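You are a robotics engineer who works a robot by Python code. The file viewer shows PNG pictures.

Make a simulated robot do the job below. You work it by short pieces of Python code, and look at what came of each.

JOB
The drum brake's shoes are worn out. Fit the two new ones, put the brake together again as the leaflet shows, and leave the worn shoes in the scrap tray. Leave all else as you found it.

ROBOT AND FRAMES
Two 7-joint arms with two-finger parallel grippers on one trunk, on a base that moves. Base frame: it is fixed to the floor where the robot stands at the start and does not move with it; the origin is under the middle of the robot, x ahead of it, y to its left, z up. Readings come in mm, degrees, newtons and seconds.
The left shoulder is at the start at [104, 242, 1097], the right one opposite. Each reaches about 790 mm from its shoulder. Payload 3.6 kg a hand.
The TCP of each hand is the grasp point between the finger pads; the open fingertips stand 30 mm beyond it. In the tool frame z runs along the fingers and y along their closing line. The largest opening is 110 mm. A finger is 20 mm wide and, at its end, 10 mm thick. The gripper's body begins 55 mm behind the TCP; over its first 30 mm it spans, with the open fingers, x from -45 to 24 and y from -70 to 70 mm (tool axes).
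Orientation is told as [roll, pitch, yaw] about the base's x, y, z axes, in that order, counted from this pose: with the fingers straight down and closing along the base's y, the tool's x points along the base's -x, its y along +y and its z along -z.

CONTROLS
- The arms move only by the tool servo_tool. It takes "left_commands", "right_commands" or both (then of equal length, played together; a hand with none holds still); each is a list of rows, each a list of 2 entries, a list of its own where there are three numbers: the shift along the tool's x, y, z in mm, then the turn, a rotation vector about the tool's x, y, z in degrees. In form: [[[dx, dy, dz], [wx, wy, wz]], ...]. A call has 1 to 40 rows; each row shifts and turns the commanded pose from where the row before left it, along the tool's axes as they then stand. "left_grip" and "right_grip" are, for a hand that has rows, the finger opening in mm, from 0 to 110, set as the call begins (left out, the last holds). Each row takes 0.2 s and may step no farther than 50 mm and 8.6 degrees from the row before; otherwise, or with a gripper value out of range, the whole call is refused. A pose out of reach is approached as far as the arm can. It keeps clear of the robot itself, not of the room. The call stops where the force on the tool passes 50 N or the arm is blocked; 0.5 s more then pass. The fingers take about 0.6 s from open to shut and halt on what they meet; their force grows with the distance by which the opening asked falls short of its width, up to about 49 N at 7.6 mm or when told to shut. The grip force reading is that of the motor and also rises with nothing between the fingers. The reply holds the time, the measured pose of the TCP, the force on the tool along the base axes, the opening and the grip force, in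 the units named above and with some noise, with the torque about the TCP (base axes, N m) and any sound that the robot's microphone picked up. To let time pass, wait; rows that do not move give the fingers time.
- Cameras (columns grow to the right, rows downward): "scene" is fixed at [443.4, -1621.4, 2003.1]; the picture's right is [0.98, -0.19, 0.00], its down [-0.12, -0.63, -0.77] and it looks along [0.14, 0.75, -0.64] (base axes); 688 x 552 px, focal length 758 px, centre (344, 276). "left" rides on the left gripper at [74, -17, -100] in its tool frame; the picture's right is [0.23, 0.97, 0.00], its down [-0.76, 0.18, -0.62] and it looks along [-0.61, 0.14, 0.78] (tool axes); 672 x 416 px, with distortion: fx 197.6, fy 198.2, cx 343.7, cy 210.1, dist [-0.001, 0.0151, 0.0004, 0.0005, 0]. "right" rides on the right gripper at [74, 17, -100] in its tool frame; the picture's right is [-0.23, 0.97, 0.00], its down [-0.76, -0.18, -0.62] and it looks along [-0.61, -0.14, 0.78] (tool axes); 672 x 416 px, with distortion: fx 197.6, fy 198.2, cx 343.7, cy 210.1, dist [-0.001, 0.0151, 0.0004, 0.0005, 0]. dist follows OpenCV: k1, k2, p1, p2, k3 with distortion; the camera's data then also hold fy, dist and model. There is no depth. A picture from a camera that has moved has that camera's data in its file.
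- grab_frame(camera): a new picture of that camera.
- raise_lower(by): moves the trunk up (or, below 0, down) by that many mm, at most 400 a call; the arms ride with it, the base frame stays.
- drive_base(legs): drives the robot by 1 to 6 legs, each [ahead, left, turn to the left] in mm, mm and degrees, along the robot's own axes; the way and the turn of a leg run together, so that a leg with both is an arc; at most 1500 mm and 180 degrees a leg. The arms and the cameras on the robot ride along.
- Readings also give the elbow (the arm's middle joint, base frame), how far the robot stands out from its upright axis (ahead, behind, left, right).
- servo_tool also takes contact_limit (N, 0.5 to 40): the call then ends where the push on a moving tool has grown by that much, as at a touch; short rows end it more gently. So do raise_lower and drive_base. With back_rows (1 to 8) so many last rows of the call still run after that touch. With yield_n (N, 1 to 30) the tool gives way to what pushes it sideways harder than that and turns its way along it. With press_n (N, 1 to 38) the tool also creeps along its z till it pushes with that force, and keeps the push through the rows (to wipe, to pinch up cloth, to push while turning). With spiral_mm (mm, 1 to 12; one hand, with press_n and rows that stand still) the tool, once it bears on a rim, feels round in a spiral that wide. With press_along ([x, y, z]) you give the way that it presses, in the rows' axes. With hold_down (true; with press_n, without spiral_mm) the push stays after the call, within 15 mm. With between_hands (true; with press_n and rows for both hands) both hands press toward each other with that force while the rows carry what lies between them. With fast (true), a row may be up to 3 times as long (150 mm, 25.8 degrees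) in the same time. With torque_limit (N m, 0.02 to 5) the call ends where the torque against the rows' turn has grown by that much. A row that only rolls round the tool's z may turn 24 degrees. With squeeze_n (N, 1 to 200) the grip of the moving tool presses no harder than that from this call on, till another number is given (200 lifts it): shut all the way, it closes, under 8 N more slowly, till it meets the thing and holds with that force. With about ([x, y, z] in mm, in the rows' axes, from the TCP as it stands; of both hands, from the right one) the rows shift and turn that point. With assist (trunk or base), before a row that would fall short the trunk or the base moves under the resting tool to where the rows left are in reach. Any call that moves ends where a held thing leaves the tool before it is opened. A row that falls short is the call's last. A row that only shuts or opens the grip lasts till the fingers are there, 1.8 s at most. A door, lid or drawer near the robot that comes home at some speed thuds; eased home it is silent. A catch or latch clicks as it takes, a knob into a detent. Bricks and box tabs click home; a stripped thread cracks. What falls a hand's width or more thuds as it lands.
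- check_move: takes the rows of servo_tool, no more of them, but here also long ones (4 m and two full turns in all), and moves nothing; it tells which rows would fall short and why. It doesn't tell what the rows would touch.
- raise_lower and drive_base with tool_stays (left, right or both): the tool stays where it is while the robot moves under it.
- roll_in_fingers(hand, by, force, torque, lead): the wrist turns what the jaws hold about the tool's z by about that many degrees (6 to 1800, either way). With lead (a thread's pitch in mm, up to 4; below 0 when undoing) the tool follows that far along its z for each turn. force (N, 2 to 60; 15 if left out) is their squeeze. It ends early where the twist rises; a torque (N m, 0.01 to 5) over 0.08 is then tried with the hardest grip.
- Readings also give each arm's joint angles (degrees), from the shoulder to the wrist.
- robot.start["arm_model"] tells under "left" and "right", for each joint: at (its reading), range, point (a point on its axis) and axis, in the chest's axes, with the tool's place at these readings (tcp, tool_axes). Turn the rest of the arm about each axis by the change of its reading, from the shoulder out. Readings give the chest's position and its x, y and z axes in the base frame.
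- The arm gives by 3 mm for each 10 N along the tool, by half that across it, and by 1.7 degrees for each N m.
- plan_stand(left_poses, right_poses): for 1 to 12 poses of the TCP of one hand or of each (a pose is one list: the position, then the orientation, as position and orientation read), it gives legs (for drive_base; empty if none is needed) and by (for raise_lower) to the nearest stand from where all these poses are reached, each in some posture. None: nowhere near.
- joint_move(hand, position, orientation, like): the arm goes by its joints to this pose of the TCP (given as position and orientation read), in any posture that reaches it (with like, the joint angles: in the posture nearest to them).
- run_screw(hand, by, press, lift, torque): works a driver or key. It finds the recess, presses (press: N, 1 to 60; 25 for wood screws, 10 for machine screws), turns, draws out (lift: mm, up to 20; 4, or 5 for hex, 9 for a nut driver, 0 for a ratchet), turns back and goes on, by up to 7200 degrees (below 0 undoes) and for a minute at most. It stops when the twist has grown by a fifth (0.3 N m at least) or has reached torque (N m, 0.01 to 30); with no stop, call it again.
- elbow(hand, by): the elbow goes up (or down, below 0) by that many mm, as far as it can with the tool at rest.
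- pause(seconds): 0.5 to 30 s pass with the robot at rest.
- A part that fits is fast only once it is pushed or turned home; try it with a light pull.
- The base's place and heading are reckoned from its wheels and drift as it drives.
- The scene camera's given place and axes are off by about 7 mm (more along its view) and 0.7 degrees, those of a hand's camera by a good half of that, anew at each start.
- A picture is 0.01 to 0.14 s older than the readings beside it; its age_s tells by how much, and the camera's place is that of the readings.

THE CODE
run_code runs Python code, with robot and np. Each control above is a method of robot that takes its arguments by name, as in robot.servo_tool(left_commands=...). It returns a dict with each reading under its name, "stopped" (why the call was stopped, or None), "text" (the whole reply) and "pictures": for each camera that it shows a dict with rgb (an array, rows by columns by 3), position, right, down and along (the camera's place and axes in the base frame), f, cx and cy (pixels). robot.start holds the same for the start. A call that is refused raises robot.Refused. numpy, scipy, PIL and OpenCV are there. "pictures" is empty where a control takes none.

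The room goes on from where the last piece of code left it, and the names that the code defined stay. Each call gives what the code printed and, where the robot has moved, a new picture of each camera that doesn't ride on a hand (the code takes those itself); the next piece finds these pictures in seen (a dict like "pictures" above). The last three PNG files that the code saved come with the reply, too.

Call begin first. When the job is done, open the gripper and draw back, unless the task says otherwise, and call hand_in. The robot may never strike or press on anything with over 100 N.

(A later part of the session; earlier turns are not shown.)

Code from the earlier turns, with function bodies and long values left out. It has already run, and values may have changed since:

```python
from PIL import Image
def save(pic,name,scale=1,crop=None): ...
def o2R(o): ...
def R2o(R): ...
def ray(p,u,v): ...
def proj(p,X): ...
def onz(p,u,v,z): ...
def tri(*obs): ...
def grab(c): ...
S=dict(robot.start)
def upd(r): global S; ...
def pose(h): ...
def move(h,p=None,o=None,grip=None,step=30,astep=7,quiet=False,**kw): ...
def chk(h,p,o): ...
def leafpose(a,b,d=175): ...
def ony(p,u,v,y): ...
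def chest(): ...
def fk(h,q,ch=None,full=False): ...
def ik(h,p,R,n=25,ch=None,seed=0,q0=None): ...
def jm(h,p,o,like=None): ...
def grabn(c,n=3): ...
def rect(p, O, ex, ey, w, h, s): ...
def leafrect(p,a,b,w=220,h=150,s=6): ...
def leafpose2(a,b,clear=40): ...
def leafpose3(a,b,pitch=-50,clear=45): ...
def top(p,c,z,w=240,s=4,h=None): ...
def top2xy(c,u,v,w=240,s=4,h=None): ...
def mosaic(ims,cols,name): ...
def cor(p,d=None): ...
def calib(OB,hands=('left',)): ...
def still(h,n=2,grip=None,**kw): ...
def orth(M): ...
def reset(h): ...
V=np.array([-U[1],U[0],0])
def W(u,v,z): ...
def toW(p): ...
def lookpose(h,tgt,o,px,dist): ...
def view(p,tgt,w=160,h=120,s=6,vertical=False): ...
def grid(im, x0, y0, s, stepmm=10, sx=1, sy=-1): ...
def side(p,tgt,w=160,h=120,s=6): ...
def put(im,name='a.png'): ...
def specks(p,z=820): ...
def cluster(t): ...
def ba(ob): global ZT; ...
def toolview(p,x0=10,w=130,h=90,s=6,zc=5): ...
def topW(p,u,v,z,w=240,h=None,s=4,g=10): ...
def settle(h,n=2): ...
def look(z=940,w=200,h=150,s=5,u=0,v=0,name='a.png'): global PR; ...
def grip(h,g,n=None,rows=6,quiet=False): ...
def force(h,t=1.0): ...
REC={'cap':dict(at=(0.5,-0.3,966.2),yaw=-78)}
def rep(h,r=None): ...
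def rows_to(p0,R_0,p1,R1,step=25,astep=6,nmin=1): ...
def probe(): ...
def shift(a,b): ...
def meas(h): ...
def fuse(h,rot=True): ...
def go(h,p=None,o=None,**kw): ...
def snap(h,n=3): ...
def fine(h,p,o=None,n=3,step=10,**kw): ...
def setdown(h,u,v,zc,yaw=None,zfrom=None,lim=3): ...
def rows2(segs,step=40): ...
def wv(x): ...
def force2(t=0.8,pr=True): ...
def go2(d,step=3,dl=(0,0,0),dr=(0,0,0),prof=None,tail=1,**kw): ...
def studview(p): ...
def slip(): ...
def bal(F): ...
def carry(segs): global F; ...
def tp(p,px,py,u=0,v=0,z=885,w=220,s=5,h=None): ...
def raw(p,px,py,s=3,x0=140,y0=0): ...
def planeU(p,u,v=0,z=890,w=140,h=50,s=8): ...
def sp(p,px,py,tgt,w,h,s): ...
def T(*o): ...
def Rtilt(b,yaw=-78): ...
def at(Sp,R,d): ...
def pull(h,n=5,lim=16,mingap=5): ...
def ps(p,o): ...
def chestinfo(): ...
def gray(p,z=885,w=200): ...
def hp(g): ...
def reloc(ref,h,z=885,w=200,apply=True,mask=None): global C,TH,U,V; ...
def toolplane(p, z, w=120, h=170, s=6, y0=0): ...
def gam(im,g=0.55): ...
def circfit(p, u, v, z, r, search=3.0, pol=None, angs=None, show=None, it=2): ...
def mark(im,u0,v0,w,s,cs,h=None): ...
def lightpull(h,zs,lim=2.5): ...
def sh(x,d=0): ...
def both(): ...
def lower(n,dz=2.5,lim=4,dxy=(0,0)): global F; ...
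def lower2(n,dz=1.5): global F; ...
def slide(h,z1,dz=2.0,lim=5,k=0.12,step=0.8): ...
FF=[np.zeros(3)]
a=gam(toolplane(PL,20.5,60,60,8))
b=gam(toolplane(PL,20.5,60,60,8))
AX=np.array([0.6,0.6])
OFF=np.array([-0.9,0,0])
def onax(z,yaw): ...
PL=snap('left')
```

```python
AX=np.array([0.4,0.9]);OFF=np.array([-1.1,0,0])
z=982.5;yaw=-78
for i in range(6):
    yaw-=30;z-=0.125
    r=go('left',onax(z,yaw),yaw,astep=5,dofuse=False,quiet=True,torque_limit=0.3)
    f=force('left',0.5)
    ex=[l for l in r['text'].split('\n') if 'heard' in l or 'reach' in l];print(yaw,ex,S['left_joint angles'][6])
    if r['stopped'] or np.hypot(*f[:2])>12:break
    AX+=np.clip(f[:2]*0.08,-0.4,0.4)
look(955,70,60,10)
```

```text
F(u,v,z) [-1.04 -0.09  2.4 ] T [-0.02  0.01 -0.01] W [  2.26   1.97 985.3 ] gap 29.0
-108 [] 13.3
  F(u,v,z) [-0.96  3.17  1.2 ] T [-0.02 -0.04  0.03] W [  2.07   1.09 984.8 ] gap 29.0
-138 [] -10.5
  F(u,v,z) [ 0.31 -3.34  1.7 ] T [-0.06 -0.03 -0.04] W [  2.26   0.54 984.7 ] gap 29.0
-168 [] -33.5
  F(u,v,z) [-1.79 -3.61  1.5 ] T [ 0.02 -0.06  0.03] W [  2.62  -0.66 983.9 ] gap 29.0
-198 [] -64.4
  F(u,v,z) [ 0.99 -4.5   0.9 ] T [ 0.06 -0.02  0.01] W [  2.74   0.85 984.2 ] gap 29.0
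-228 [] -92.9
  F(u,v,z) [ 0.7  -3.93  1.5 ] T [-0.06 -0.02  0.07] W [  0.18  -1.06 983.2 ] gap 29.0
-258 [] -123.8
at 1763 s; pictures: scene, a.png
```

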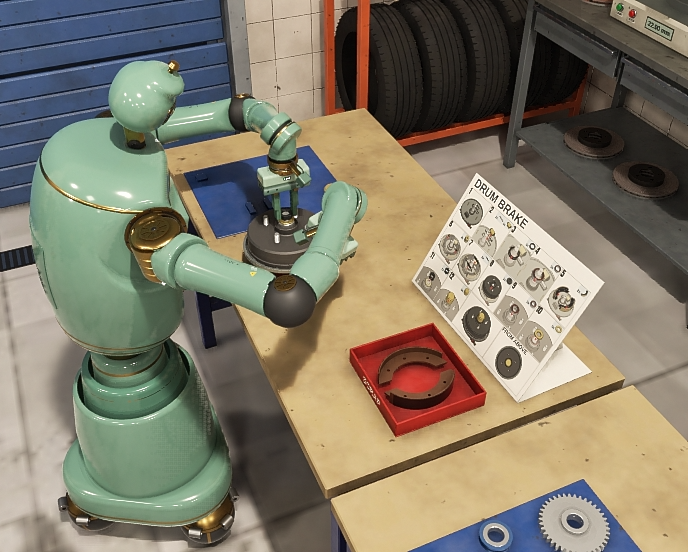

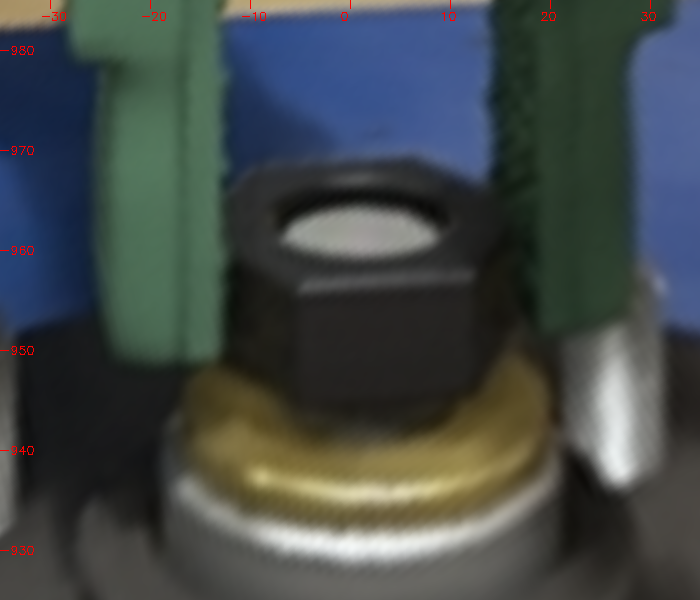

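```python
go('left',d=[0,0,0.4]-0.4*V,step=0.5,dofuse=False,quiet=True)
grip('left',44)
reset('left')
for y in (-168,-78): go('left',W(0.6,0.7,983),y,astep=8,quiet=True)
fine('left',W(0.6,0.7,982.6),-78,n=1,step=2)
grip('left',0,20,rows=8);force('left',0.5)
r=upd(robot.roll_in_fingers(hand='left',by=720,force=20,torque=0.3,lead=1.5));reset('left');rep('left')
look(955,70,60,10)
```

```text
left est [  0.2   -1.27 982.15] rd [ -0.19  -0.88 982.7 ] [  0.1   0.1 102. ] F [-0.57  0.22  0.  ] gap 44.5 gf 0.1
fine: actual [  0.75   0.34 984.07] [  0.24   0.05 -78.23]
left est [  0.63   0.62 982.94] rd [  1.06  -0.33 984.5 ] [  0.    0.1 -78.1] F [-1.65  1.37  0.6 ] gap 29.6 gf 18.5
  F(u,v,z) [-2.05  0.95  1.2 ] T [-0.01  0.04  0.01] W [  1.06  -0.33 984.5 ] gap 29.6
left est [  0.55   1.39 981.67] rd [  1.67   1.59 981.8 ] [ -0.3  -0.3 101.8] F [-0.01  0.41  0.  ] gap 45.7 gf 0.1
   | fingers rolled: 720.0 / strokes: 5
at 1816 s; pictures: scene, a.png
```

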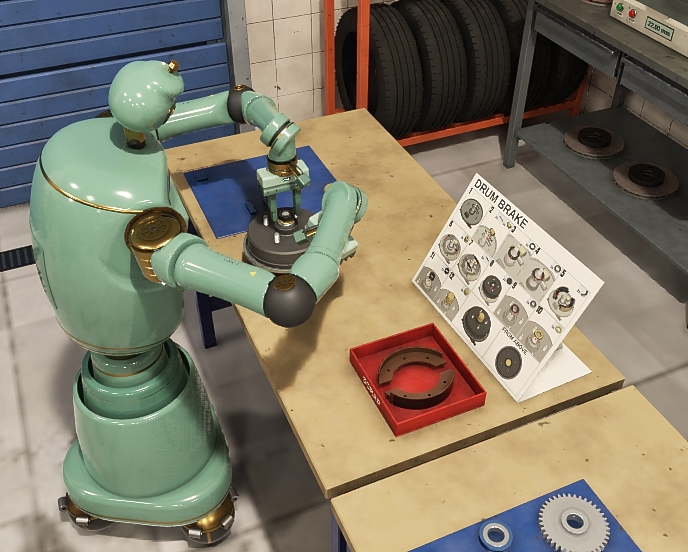

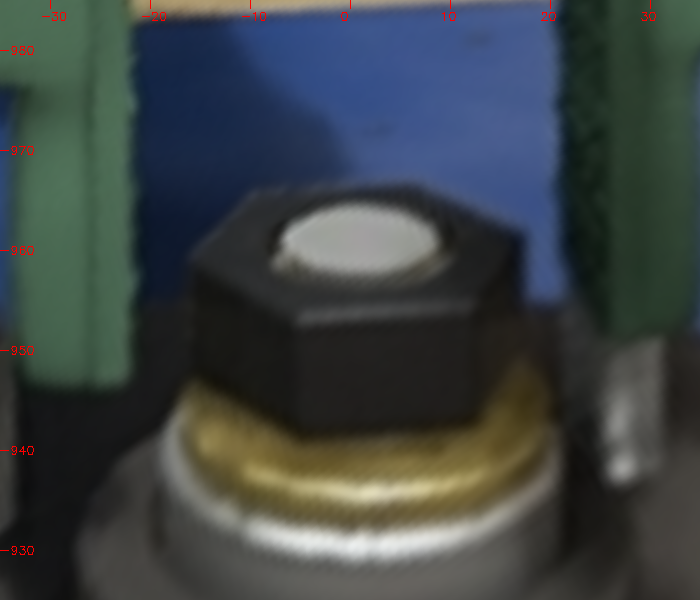

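```python
go('left',W(0.6,0.7,979.3),step=1,quiet=True)
r=upd(robot.roll_in_fingers(hand='left',by=900,force=20,torque=0.45,lead=1.5));reset('left');rep('left')
look(955,70,60,10)
```

```text
left est [  1.35   0.88 977.15] rd [  2.02   0.39 977.7 ] [  -0.2    0.5 -143.5] F [ 0.34  0.13 -0.3 ] gap 46.2 gf 0.0
   | fingers rolled: 540.0 / strokes: 6 / stopped: the twist at the wrist rose to the torque asked for
at 1869 s; pictures: scene, a.png
```

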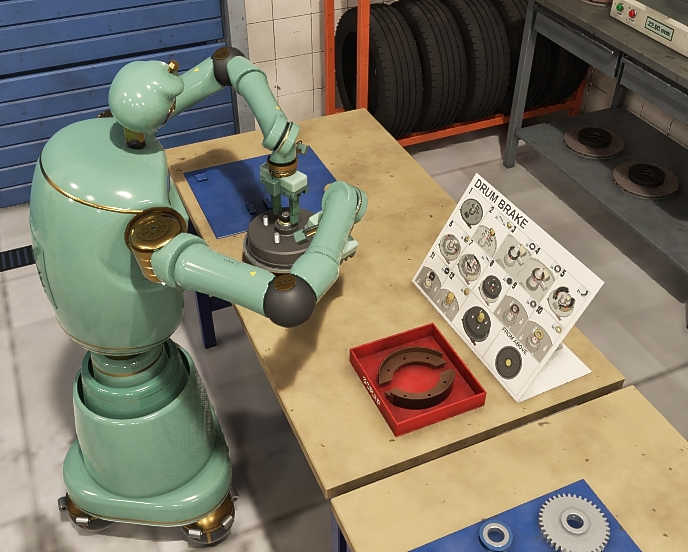

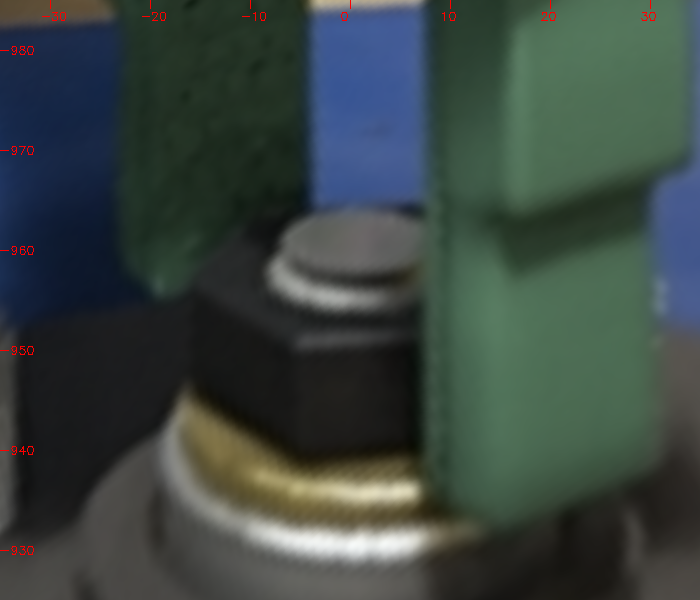

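```python
go('left',W(0.6,0.7,978),-78,astep=8,quiet=True)
fine('left',W(0.6,0.7,977.5),-78,n=1,step=2)
look(955,70,60,10,name='b.png')
PL=snap('left');put(gam(topW(PL,0,0,957,60,60,8)),'c.png')
grip('left',0,200,rows=8);force('left',0.5)
for y in (-79,-80,-81,-82,-83,-84,-85):
    r=go('left',None,y,astep=0.5,dofuse=False,quiet=True)
    r2=upd(robot.pause(seconds=0.5));print(y,r2['left_orientation'],wv(r2['left_torque']),r2['left_finger_gap'],[l for l in r['text'].split('\n') if 'heard' in l])
    if r2['left_torque'][2]>0.4: break
look(955,70,60,10)
```

```text
fine: actual [  1.45   2.39 977.79] [  0.03   0.06 -77.87]
left est [  0.8    1.09 977.57] rd [  2.75   1.87 977.3 ] [  0.    0.1 -77.9] F [ 0.16 -1.16  0.7 ] gap 29.0 gf 48.8
  F(u,v,z) [-0.83 -1.97  0.8 ] T [-0.01 -0.01 -0.04] W [  2.75   1.87 977.3 ] gap 29.0
-79 [0.0, 0.2, -78.4] [ 0.01 -0.04  0.35] 29.0 []
-80 [0.1, 0.1, -78.8] [-0.01 -0.05  0.65] 29.0 []
at 1878 s; pictures: scene, b.png, c.png, a.png
```

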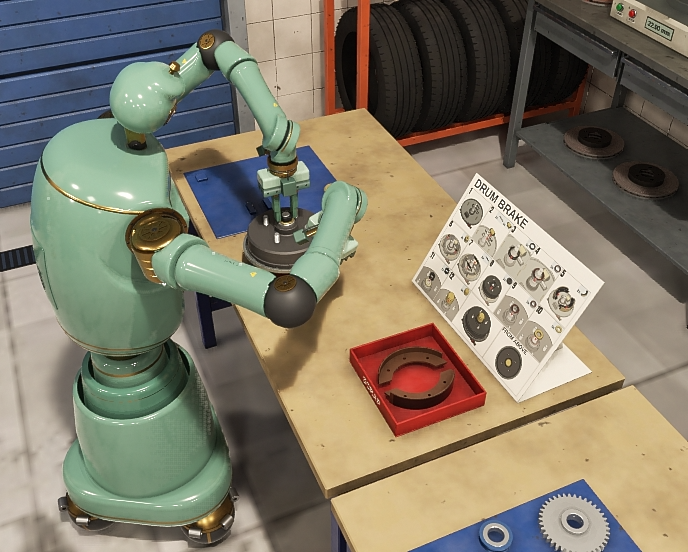

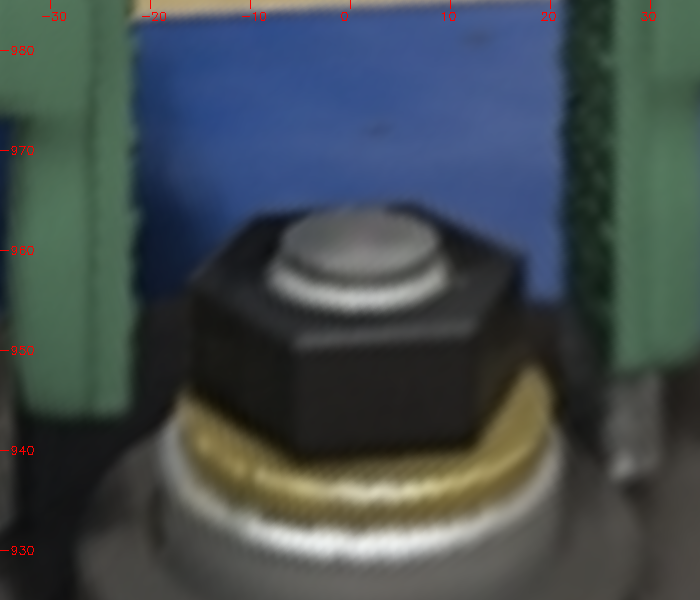

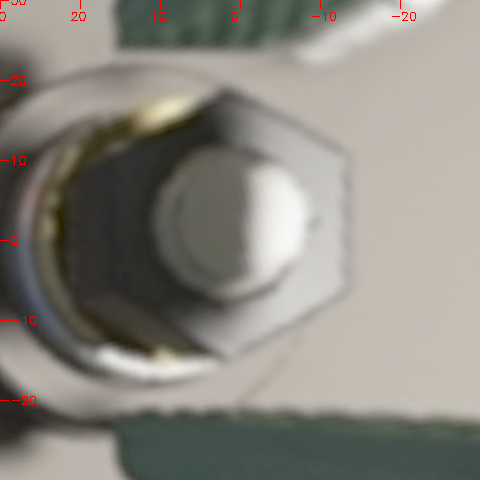

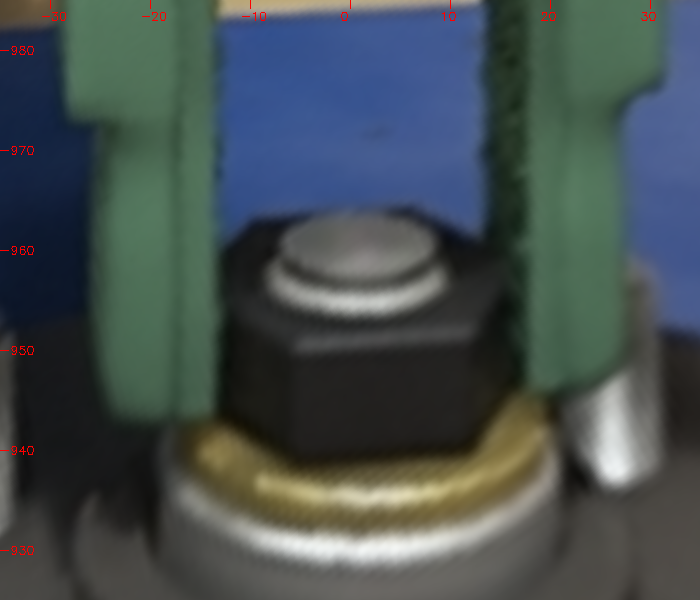

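```python
go('left',None,-78.6,astep=0.5,dofuse=False,quiet=True);force('left',0.5)
grip('left',48)
go('left',W(0.6,0.7,1000),-78,step=4,quiet=True);reset('left')
look(955,70,60,10,name='b.png')
go('left',W(0.6,0.7,1020),-78,step=12,quiet=True)
go('left',W(205,200.5,1010),step=35,grip=70,quiet=True)
fine('left',W(205,200.5,910),-78,n=1,step=20)
fine('left',W(205,200.5,895),-78,n=1,step=5)
PL=snap('left');put(np.hstack([topW(PL,205,200.5,857,80,80,6),topW(REC['cap']['pic'],205,200.5,857,80,80,6)]),'a.png')
```

```text
F(u,v,z) [ 2.34  2.36 -0.6 ] T [-0.01 -0.02  0.06] W [  2.75   1.87 977.4 ] gap 29.0
left est [  0.8    1.09 977.57] rd [ -0.22  -0.06 977.1 ] [  0.1   0.2 -78.8] F [0.55 0.19 0.7 ] gap 48.1 gf 0.1
fine: actual [204.25 201.81 910.38] [  0.28  -0.04 -77.85]
fine: actual [204.09 199.84 895.91] [  0.33  -0.07 -77.76]
at 1892 s; pictures: scene, b.png, a.png
```

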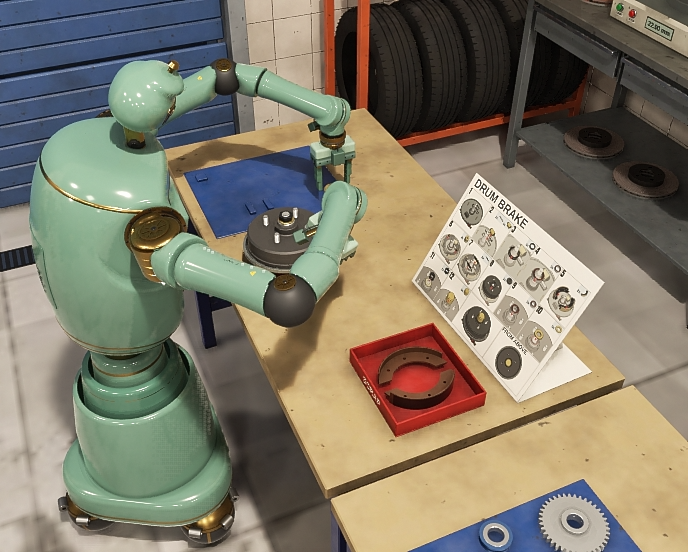

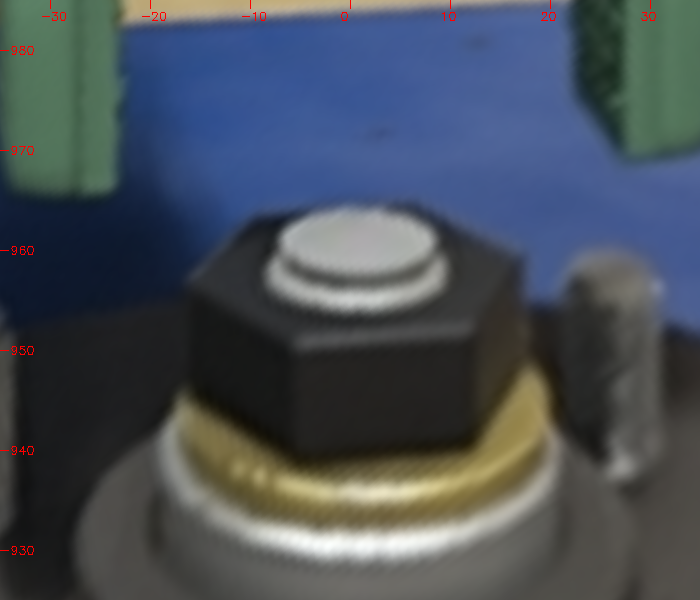

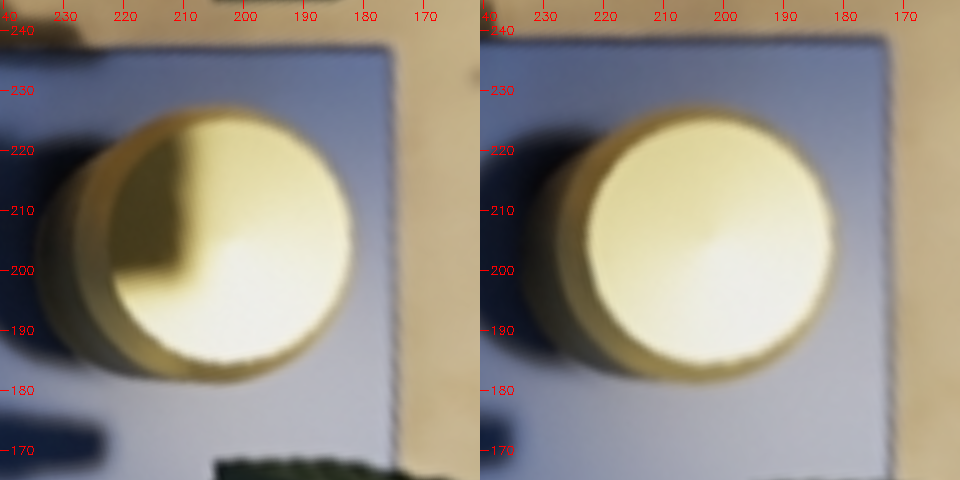

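```python
go('left',W(204.5,202.2,875),step=4,quiet=True)
go('left',W(204.5,202.2,860),step=2,contact_limit=4)
grip('left',0,40,rows=9);force('left',0.5)
go('left',d=[0,0,20],step=4,quiet=True)
go('left',W(200,202,1025),step=25,quiet=True)
go('left',W(0.6,0.6,1028),step=30,quiet=True)
fine('left',W(0.5,0.6,1000),-78,n=2,step=4)
PL=snap('left');put(gam(toolplane(PL,3,80,100,6)),'b.png')
look(965,90,90,8)
```

```text
left est [204.56 202.28 859.96] rd [205.76 201.83 860.4 ] [  0.3  -0.2 -77.8] F [ 0.43 -0.4  -0.1 ] gap 70.1 gf 0.0
left est [204.56 202.28 859.96] rd [205.56 201.87 860.3 ] [  0.2  -0.2 -77.8] F [-0.02 -0.1  -1.  ] gap 46.9 gf 37.7
  F(u,v,z) [ 0.34  0.13 -0.6 ] T [-0.   -0.02  0.04] W [205.56 201.87 860.4 ] gap 46.9
fine: actual [   0.49   -0.61 1000.05] [  0.26  -0.03 -77.86]
at 1909 s; pictures: scene, b.png, a.png
```

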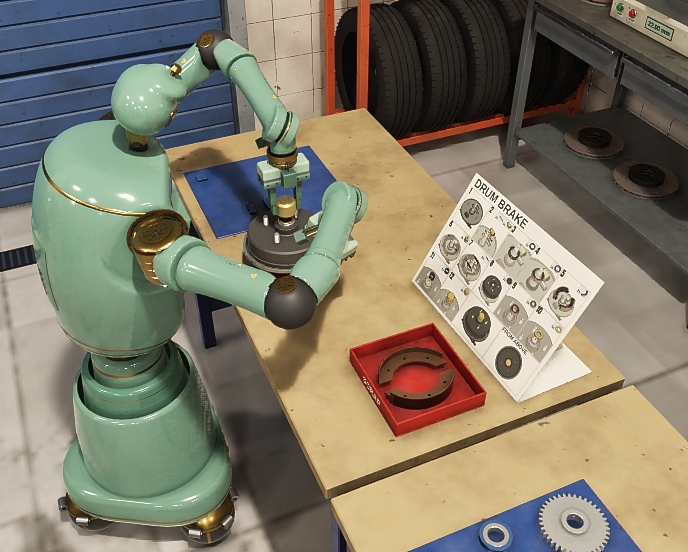

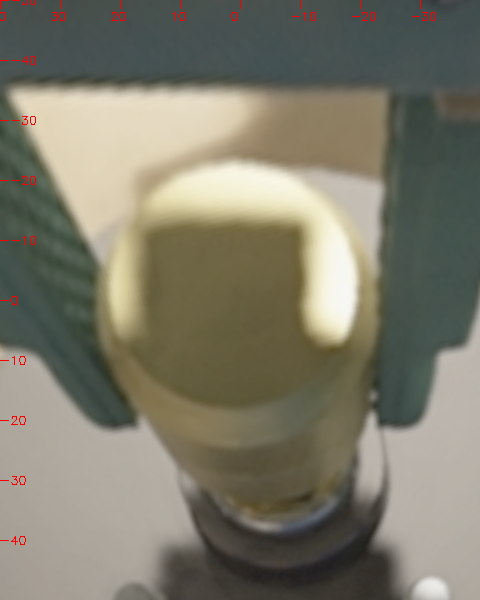

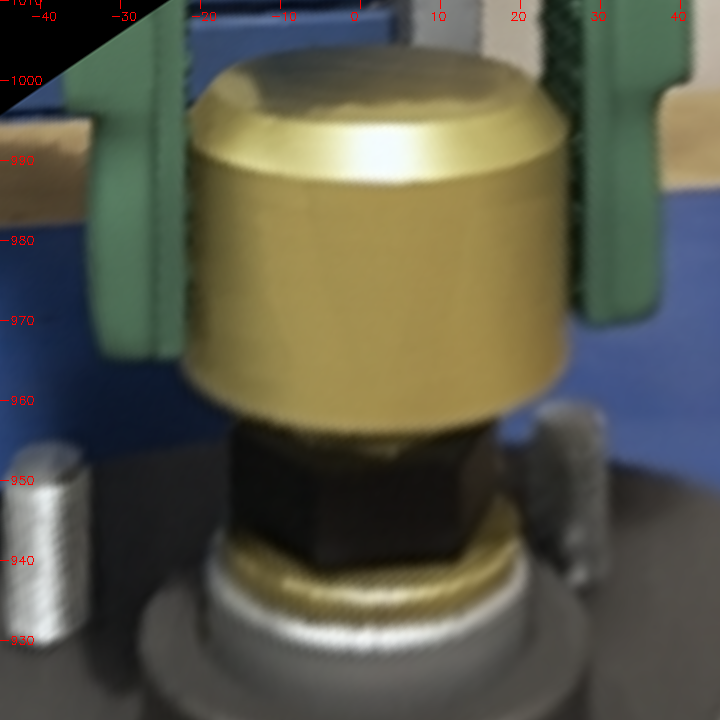

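```python
fine('left',W(0.3,2.3,998),-78,n=1,step=2)
go('left',W(0.3,2.3,981),step=1.2,contact_limit=3)
PL=snap('left');print(toW(PL['tcp']));put(gam(topW(PL,0,15,935,80,80,7)),'b.png')
look(955,90,90,8)
```

```text
fine: actual [ -0.03   2.43 997.57] [  0.28  -0.09 -77.86]
left est [  0.2    2.26 981.16] rd [ -0.57   3.09 981.6 ] [  0.2  -0.1 -77.8] F [-0.37  0.18  0.1 ] gap 46.9 gf 38.1
[ -0.47   1.99 982.27]
at 1915 s; pictures: scene, b.png, a.png
```

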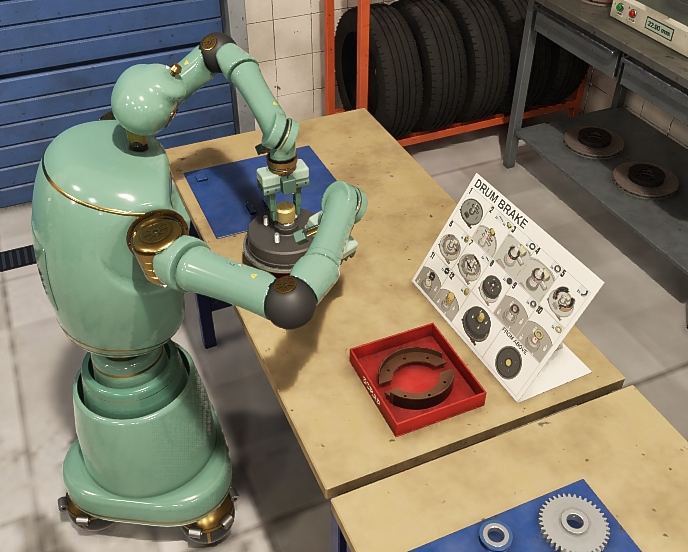

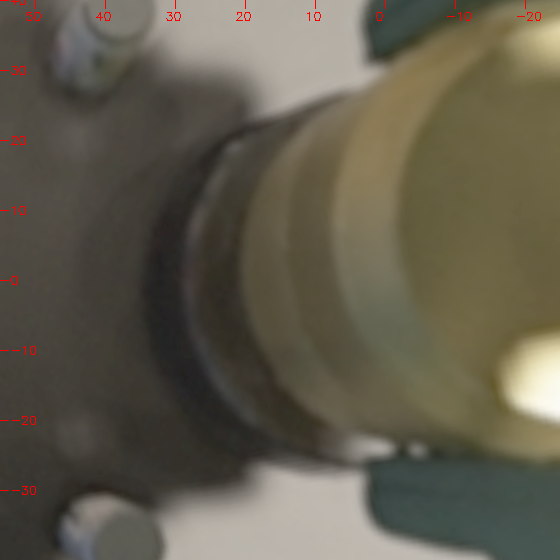

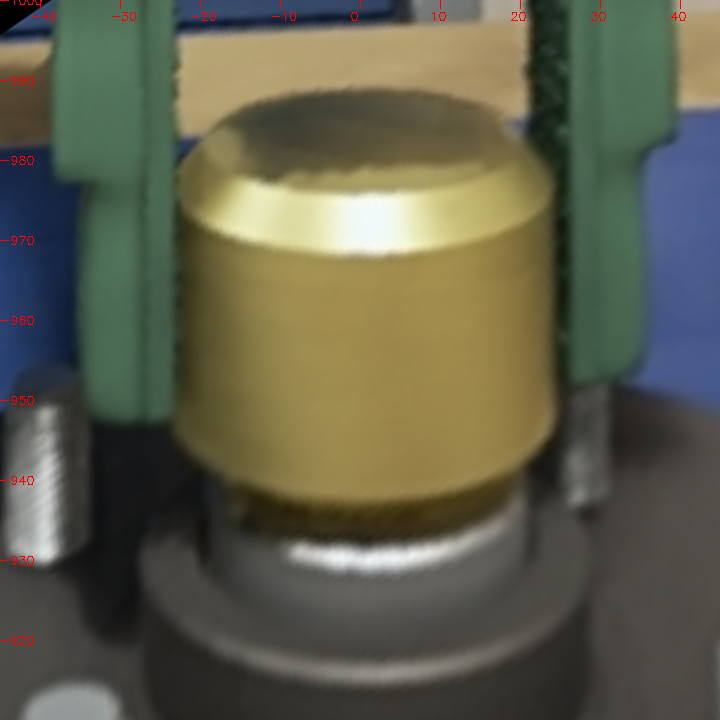

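```python
FF[0]=np.zeros(3)
ok=slide('left',970,dz=2.0,lim=3,step=0.8)
if ok: ok=slide('left',961,dz=1.0,lim=9,step=0.5)
print(toW(meas('left')[0]))
look(950,90,90,8)
```

```text
[  0.2    2.26 979.16] [ -0.42   2.34 979.3 ] [ 0.21  0.13 -0.07] []
[  0.2    2.26 977.16] [  0.98   1.73 978.5 ] [0.02 0.16 0.18] []
[  0.2    2.26 975.16] [  0.83   1.97 975.3 ] [ 0.09 -0.07 -0.02] []
[  0.2    2.26 973.16] [  0.67   2.21 972.2 ] [ 0.13 -0.13  0.14] []
[  0.2    2.26 971.16] [  0.67   1.7  972.5 ] [ 0.61 -1.25  0.91] []
[  0.2    2.11 970.  ] [  0.85   2.07 971.5 ] [-0.33 -0.29 -0.58] []
[  0.2    2.11 969.  ] [  1.65   2.   967.4 ] [-0.39  0.15 -0.22] []
[  0.2    2.11 968.  ] [  1.65   2.   967.5 ] [ 0.13  0.2  -0.64] []
[  0.2    2.11 967.  ] [  2.55   1.91 968.5 ] [-2.   -2.41  0.5 ] []
[ -0.04   1.82 966.  ] [  0.88   1.75 966.6 ] [ 0.15 -1.02 -0.23] []
[ -0.04   1.82 965.  ] [  0.52   2.45 967.1 ] [ 0.89 -0.95  3.69] []
[ -0.04   1.82 964.  ] [  0.6    2.33 967.1 ] [-0.42  0.28  6.51] []
[ -0.04   1.82 963.  ] [  0.81   2.38 967.1 ] [-2.71 -0.31  8.89] []
[ -0.36   1.82 962.  ] [  0.82   0.95 967.2 ] [-0.13 -1.58 10.93] ['heard: snap']
HALT
[  0.56   0.95 967.37]
at 1933 s; pictures: scene, a.png
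```

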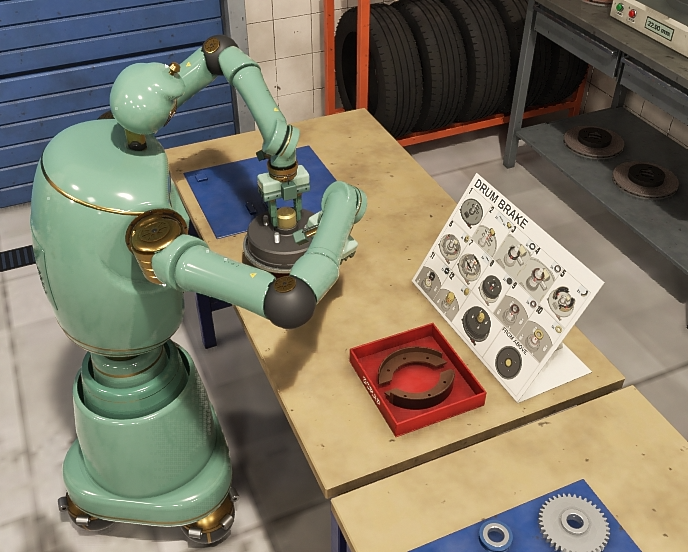

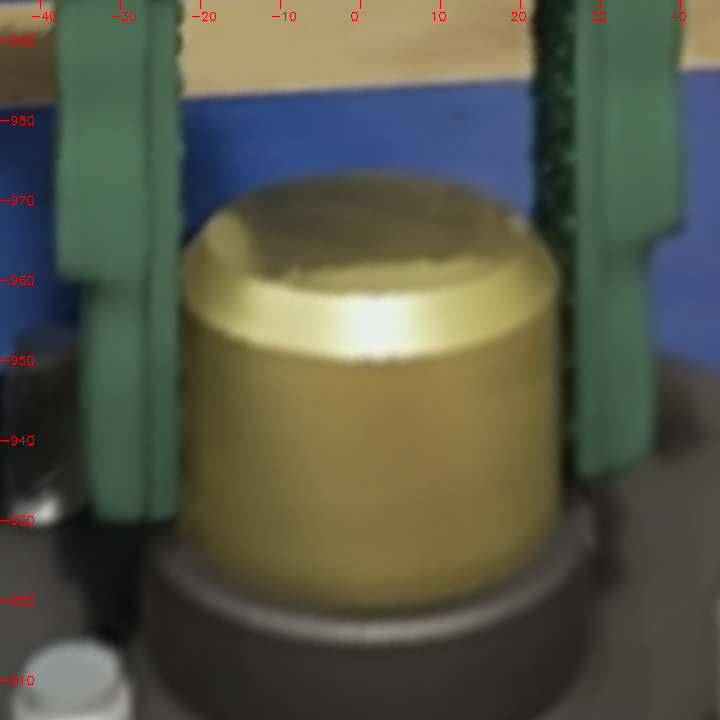

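```python
z=lightpull('left',[963.5,964.8,965.6,966.3,967,967.6,968.2,968.8],lim=2.5)
go('left',d=[0,0,-0.9],step=0.5,dofuse=False)
grip('left',72)
go('left',W(0.4,1.2,1005),-78,step=4,quiet=True);reset('left')
look(945,130,110,6)
go('left',W(0.4,1.2,1060),-78,step=12,quiet=True)
PL=snap('left');put(gam(topW(PL,0,0,920,230,230,3)),'b.png')
```

```text
left est [ -0.36   1.82 963.5 ] rd [  0.72   0.97 967.2 ] [  0.2  -0.1 -77.9] F [ 0.57 -3.09  8.6 ] gap 46.9 gf 37.7
left est [ -0.36   1.82 964.8 ] rd [  0.72   0.97 967.2 ] [  0.2  -0.1 -77.9] F [ 0.28 -2.51  5.1 ] gap 46.9 gf 37.6
left est [ -0.36   1.82 965.6 ] rd [  0.74   1.07 967.2 ] [  0.2  -0.1 -77.9] F [ 0.08 -4.41  3.2 ] gap 46.9 gf 37.4
left est [ -0.36   1.82 966.3 ] rd [  0.72   0.97 967.2 ] [  0.2  -0.1 -77.9] F [-0.07 -4.18  0.5 ] gap 46.9 gf 37.1
left est [ -0.36   1.82 967.  ] rd [  0.72   0.97 967.2 ] [  0.2  -0.1 -77.9] F [ 1.19 -4.03 -1.6 ] gap 46.9 gf 37.7
left est [ -0.36   1.82 967.6 ] rd [  0.82   0.95 967.2 ] [  0.1   0.  -77.9] F [-1.83 -2.37 -4.3 ] gap 46.9 gf 37.3
  F(u,v,z) [-1.66 -2.51 -3.3 ] T [-0.05 -0.01 -0.02] W [  0.91   0.93 967.2 ] gap 46.9
left est [ -0.36   1.82 966.7 ] rd [  0.7    0.87 967.2 ] [  0.2   0.  -77.9] F [ 0.68 -2.09 -3.6 ] gap 46.9 gf 37.7
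left est [ -0.36   1.82 966.7 ] rd [  0.42   1.03 967.7 ] [  0.1   0.  -77.9] F [ 1.03 -0.42  0.6 ] gap 71.9 gf 0.0
at 1947 s; pictures: scene, a.png, b.png
```

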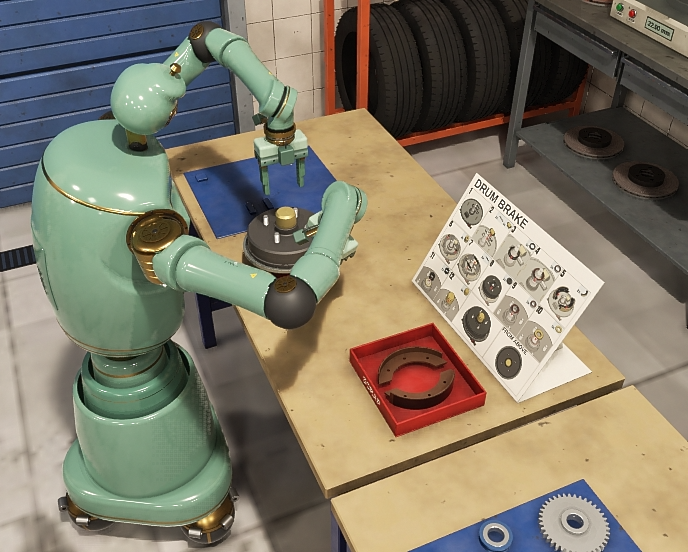

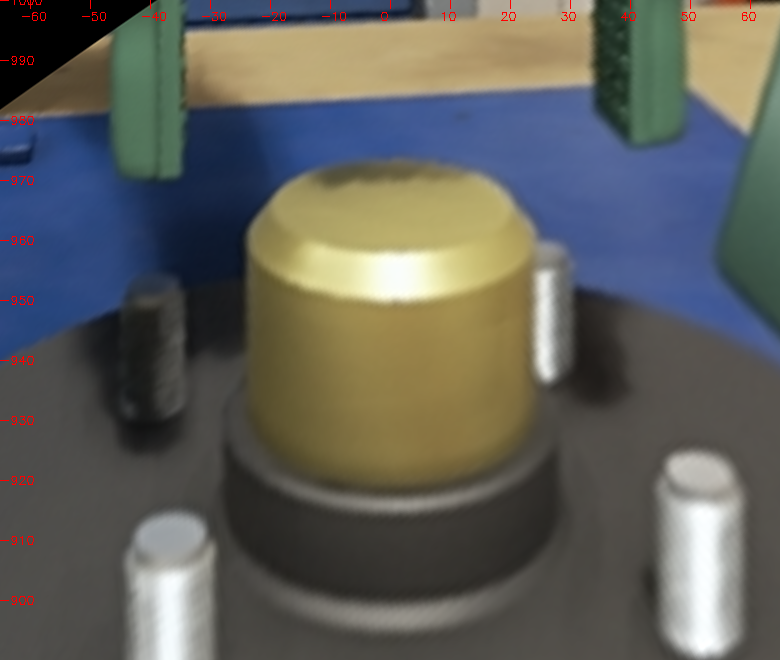

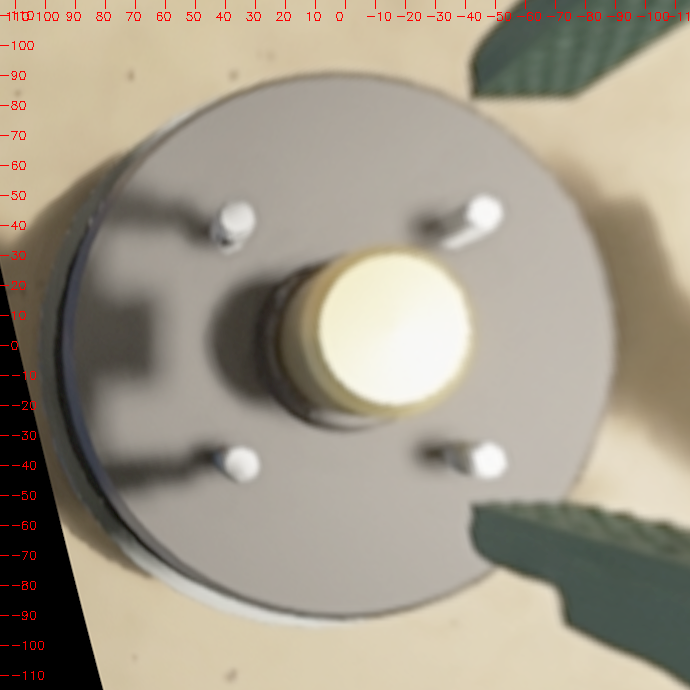

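```python
go('right',d=[0,0,70],step=15,quiet=True)
go('right',W(-10,-330,1060),[0,0,12],step=20,astep=6,grip=80)
go('left',W(20,260,1070),-78,step=25,grip=80)
PL=snap('left');PR=snap('right')
put(np.hstack([np.clip(PL['rgb'],0,255).astype(np.uint8),np.clip(PR['rgb'],0,255).astype(np.uint8)]),'b.png')
sc=robot.grab_frame(camera='scene')['pictures']['scene']['rgb'];s0=robot.start['pictures']['scene']['rgb']
put(np.hstack([np.asarray(s0).astype(np.uint8),np.asarray(sc).astype(np.uint8)]),'a.png')
```

```text
right est [  -9.98 -330.01 1059.91] rd [ -10.09 -329.81 1057.6 ] [ 0.2 -0.1 11.9] F [0.28 0.35 0.  ] gap 79.6 gf 0.1
left est [  19.92  259.94 1069.96] rd [  19.99  259.51 1070.  ] [  0.1   0.  -77.9] F [0.28 0.35 0.1 ] gap 80.2 gf 0.1
at 1953 s; pictures: scene, b.png, a.png
```

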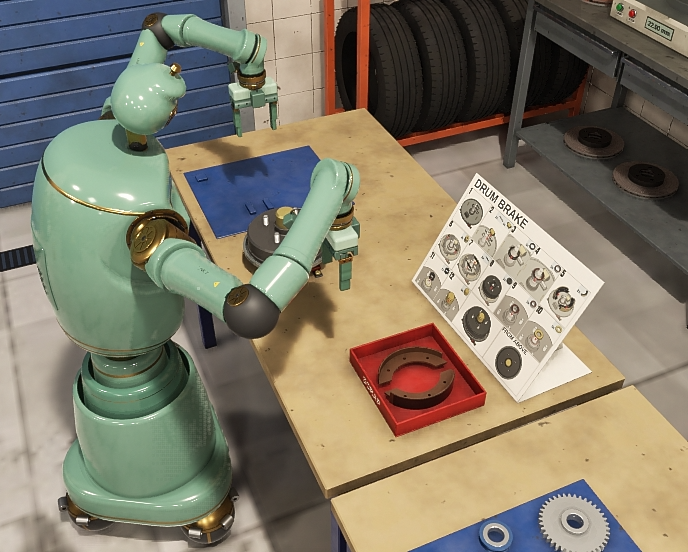

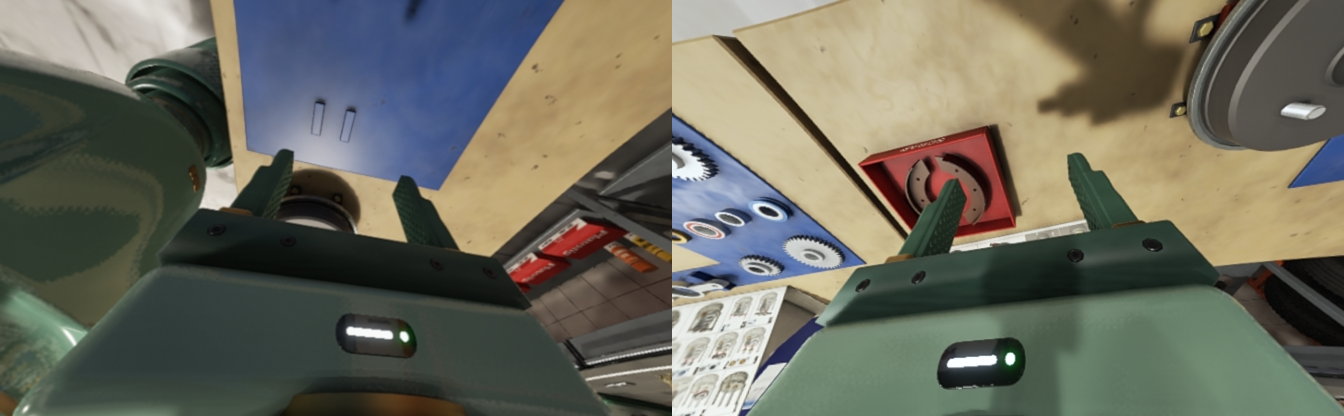

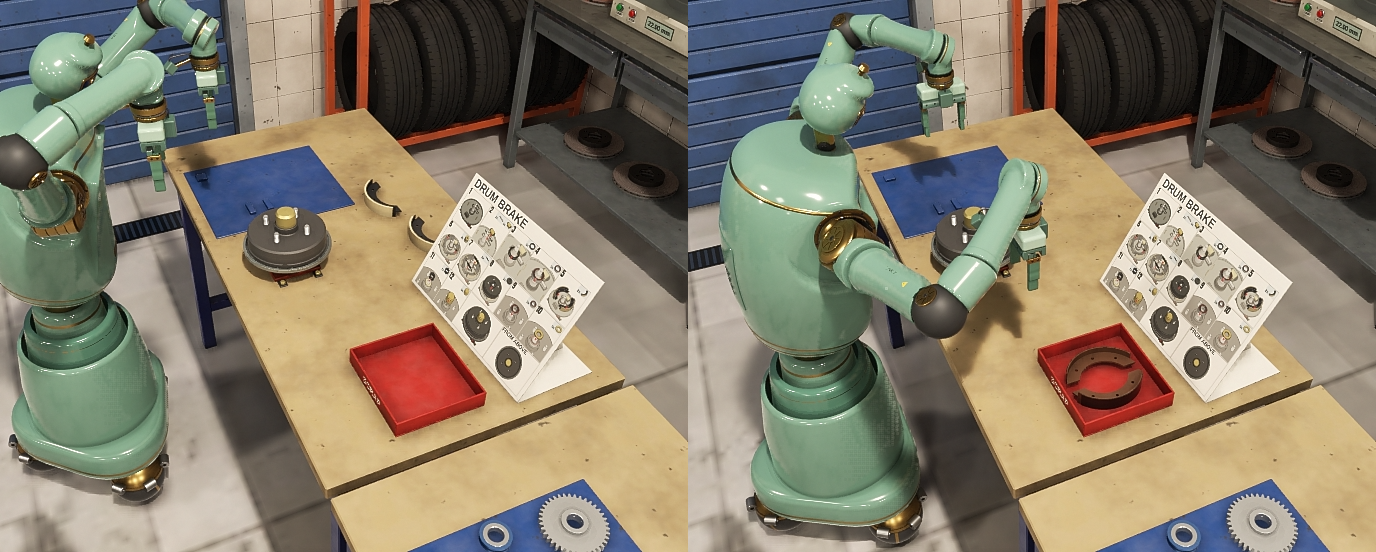

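```python
go('right',d=[0,0,60],step=20,quiet=True)
r=upd(robot.drive_base(legs=[[-200,0,0]]));print(r['stopped'],[l for l in r['text'].split('\n') if 'heard' in l])
robot.pause(seconds=2)
sc=np.asarray(robot.grab_frame(camera='scene')['pictures']['scene']['rgb']).astype(np.uint8);s0=np.asarray(s0).astype(np.uint8)
cr=lambda im: np.array(Image.fromarray(im[135:300,175:375]).resize((700,578),Image.LANCZOS))
put(np.hstack([cr(s0),cr(sc)]),'a.png')
```

```text
!track off [  3.21   0.98 -27.2 ] [-0.07 -0.03  0.06]
None []
at 1958 s; pictures: scene, a.png
```

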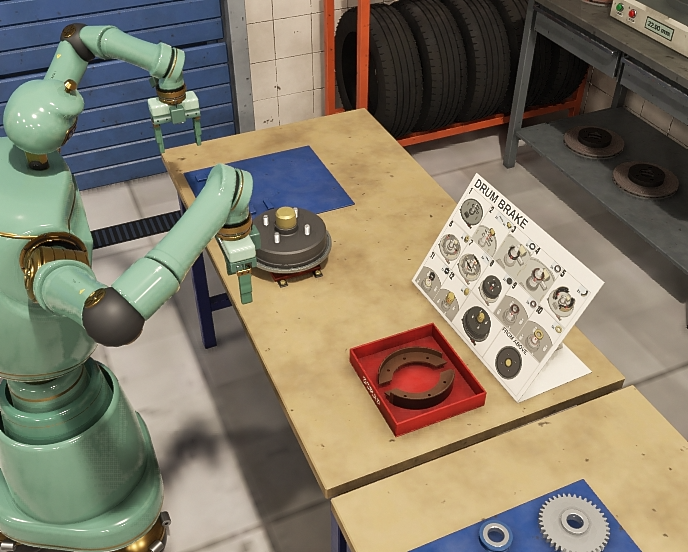

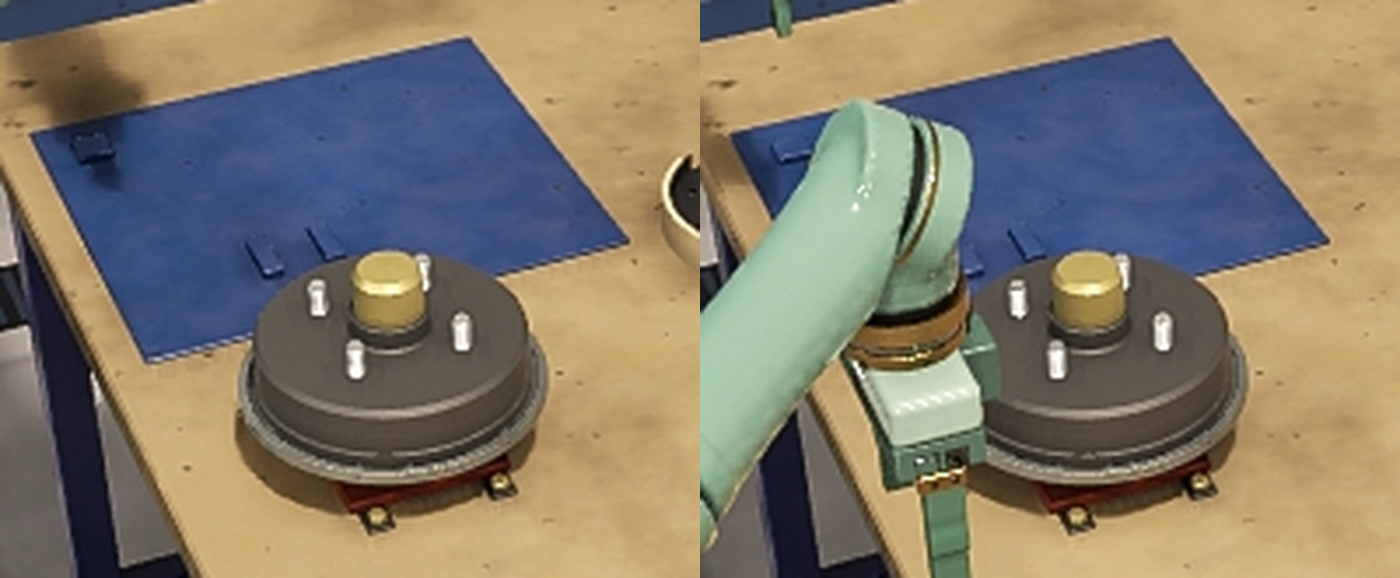

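Request:
hand_in()

```text
Handed in.
```

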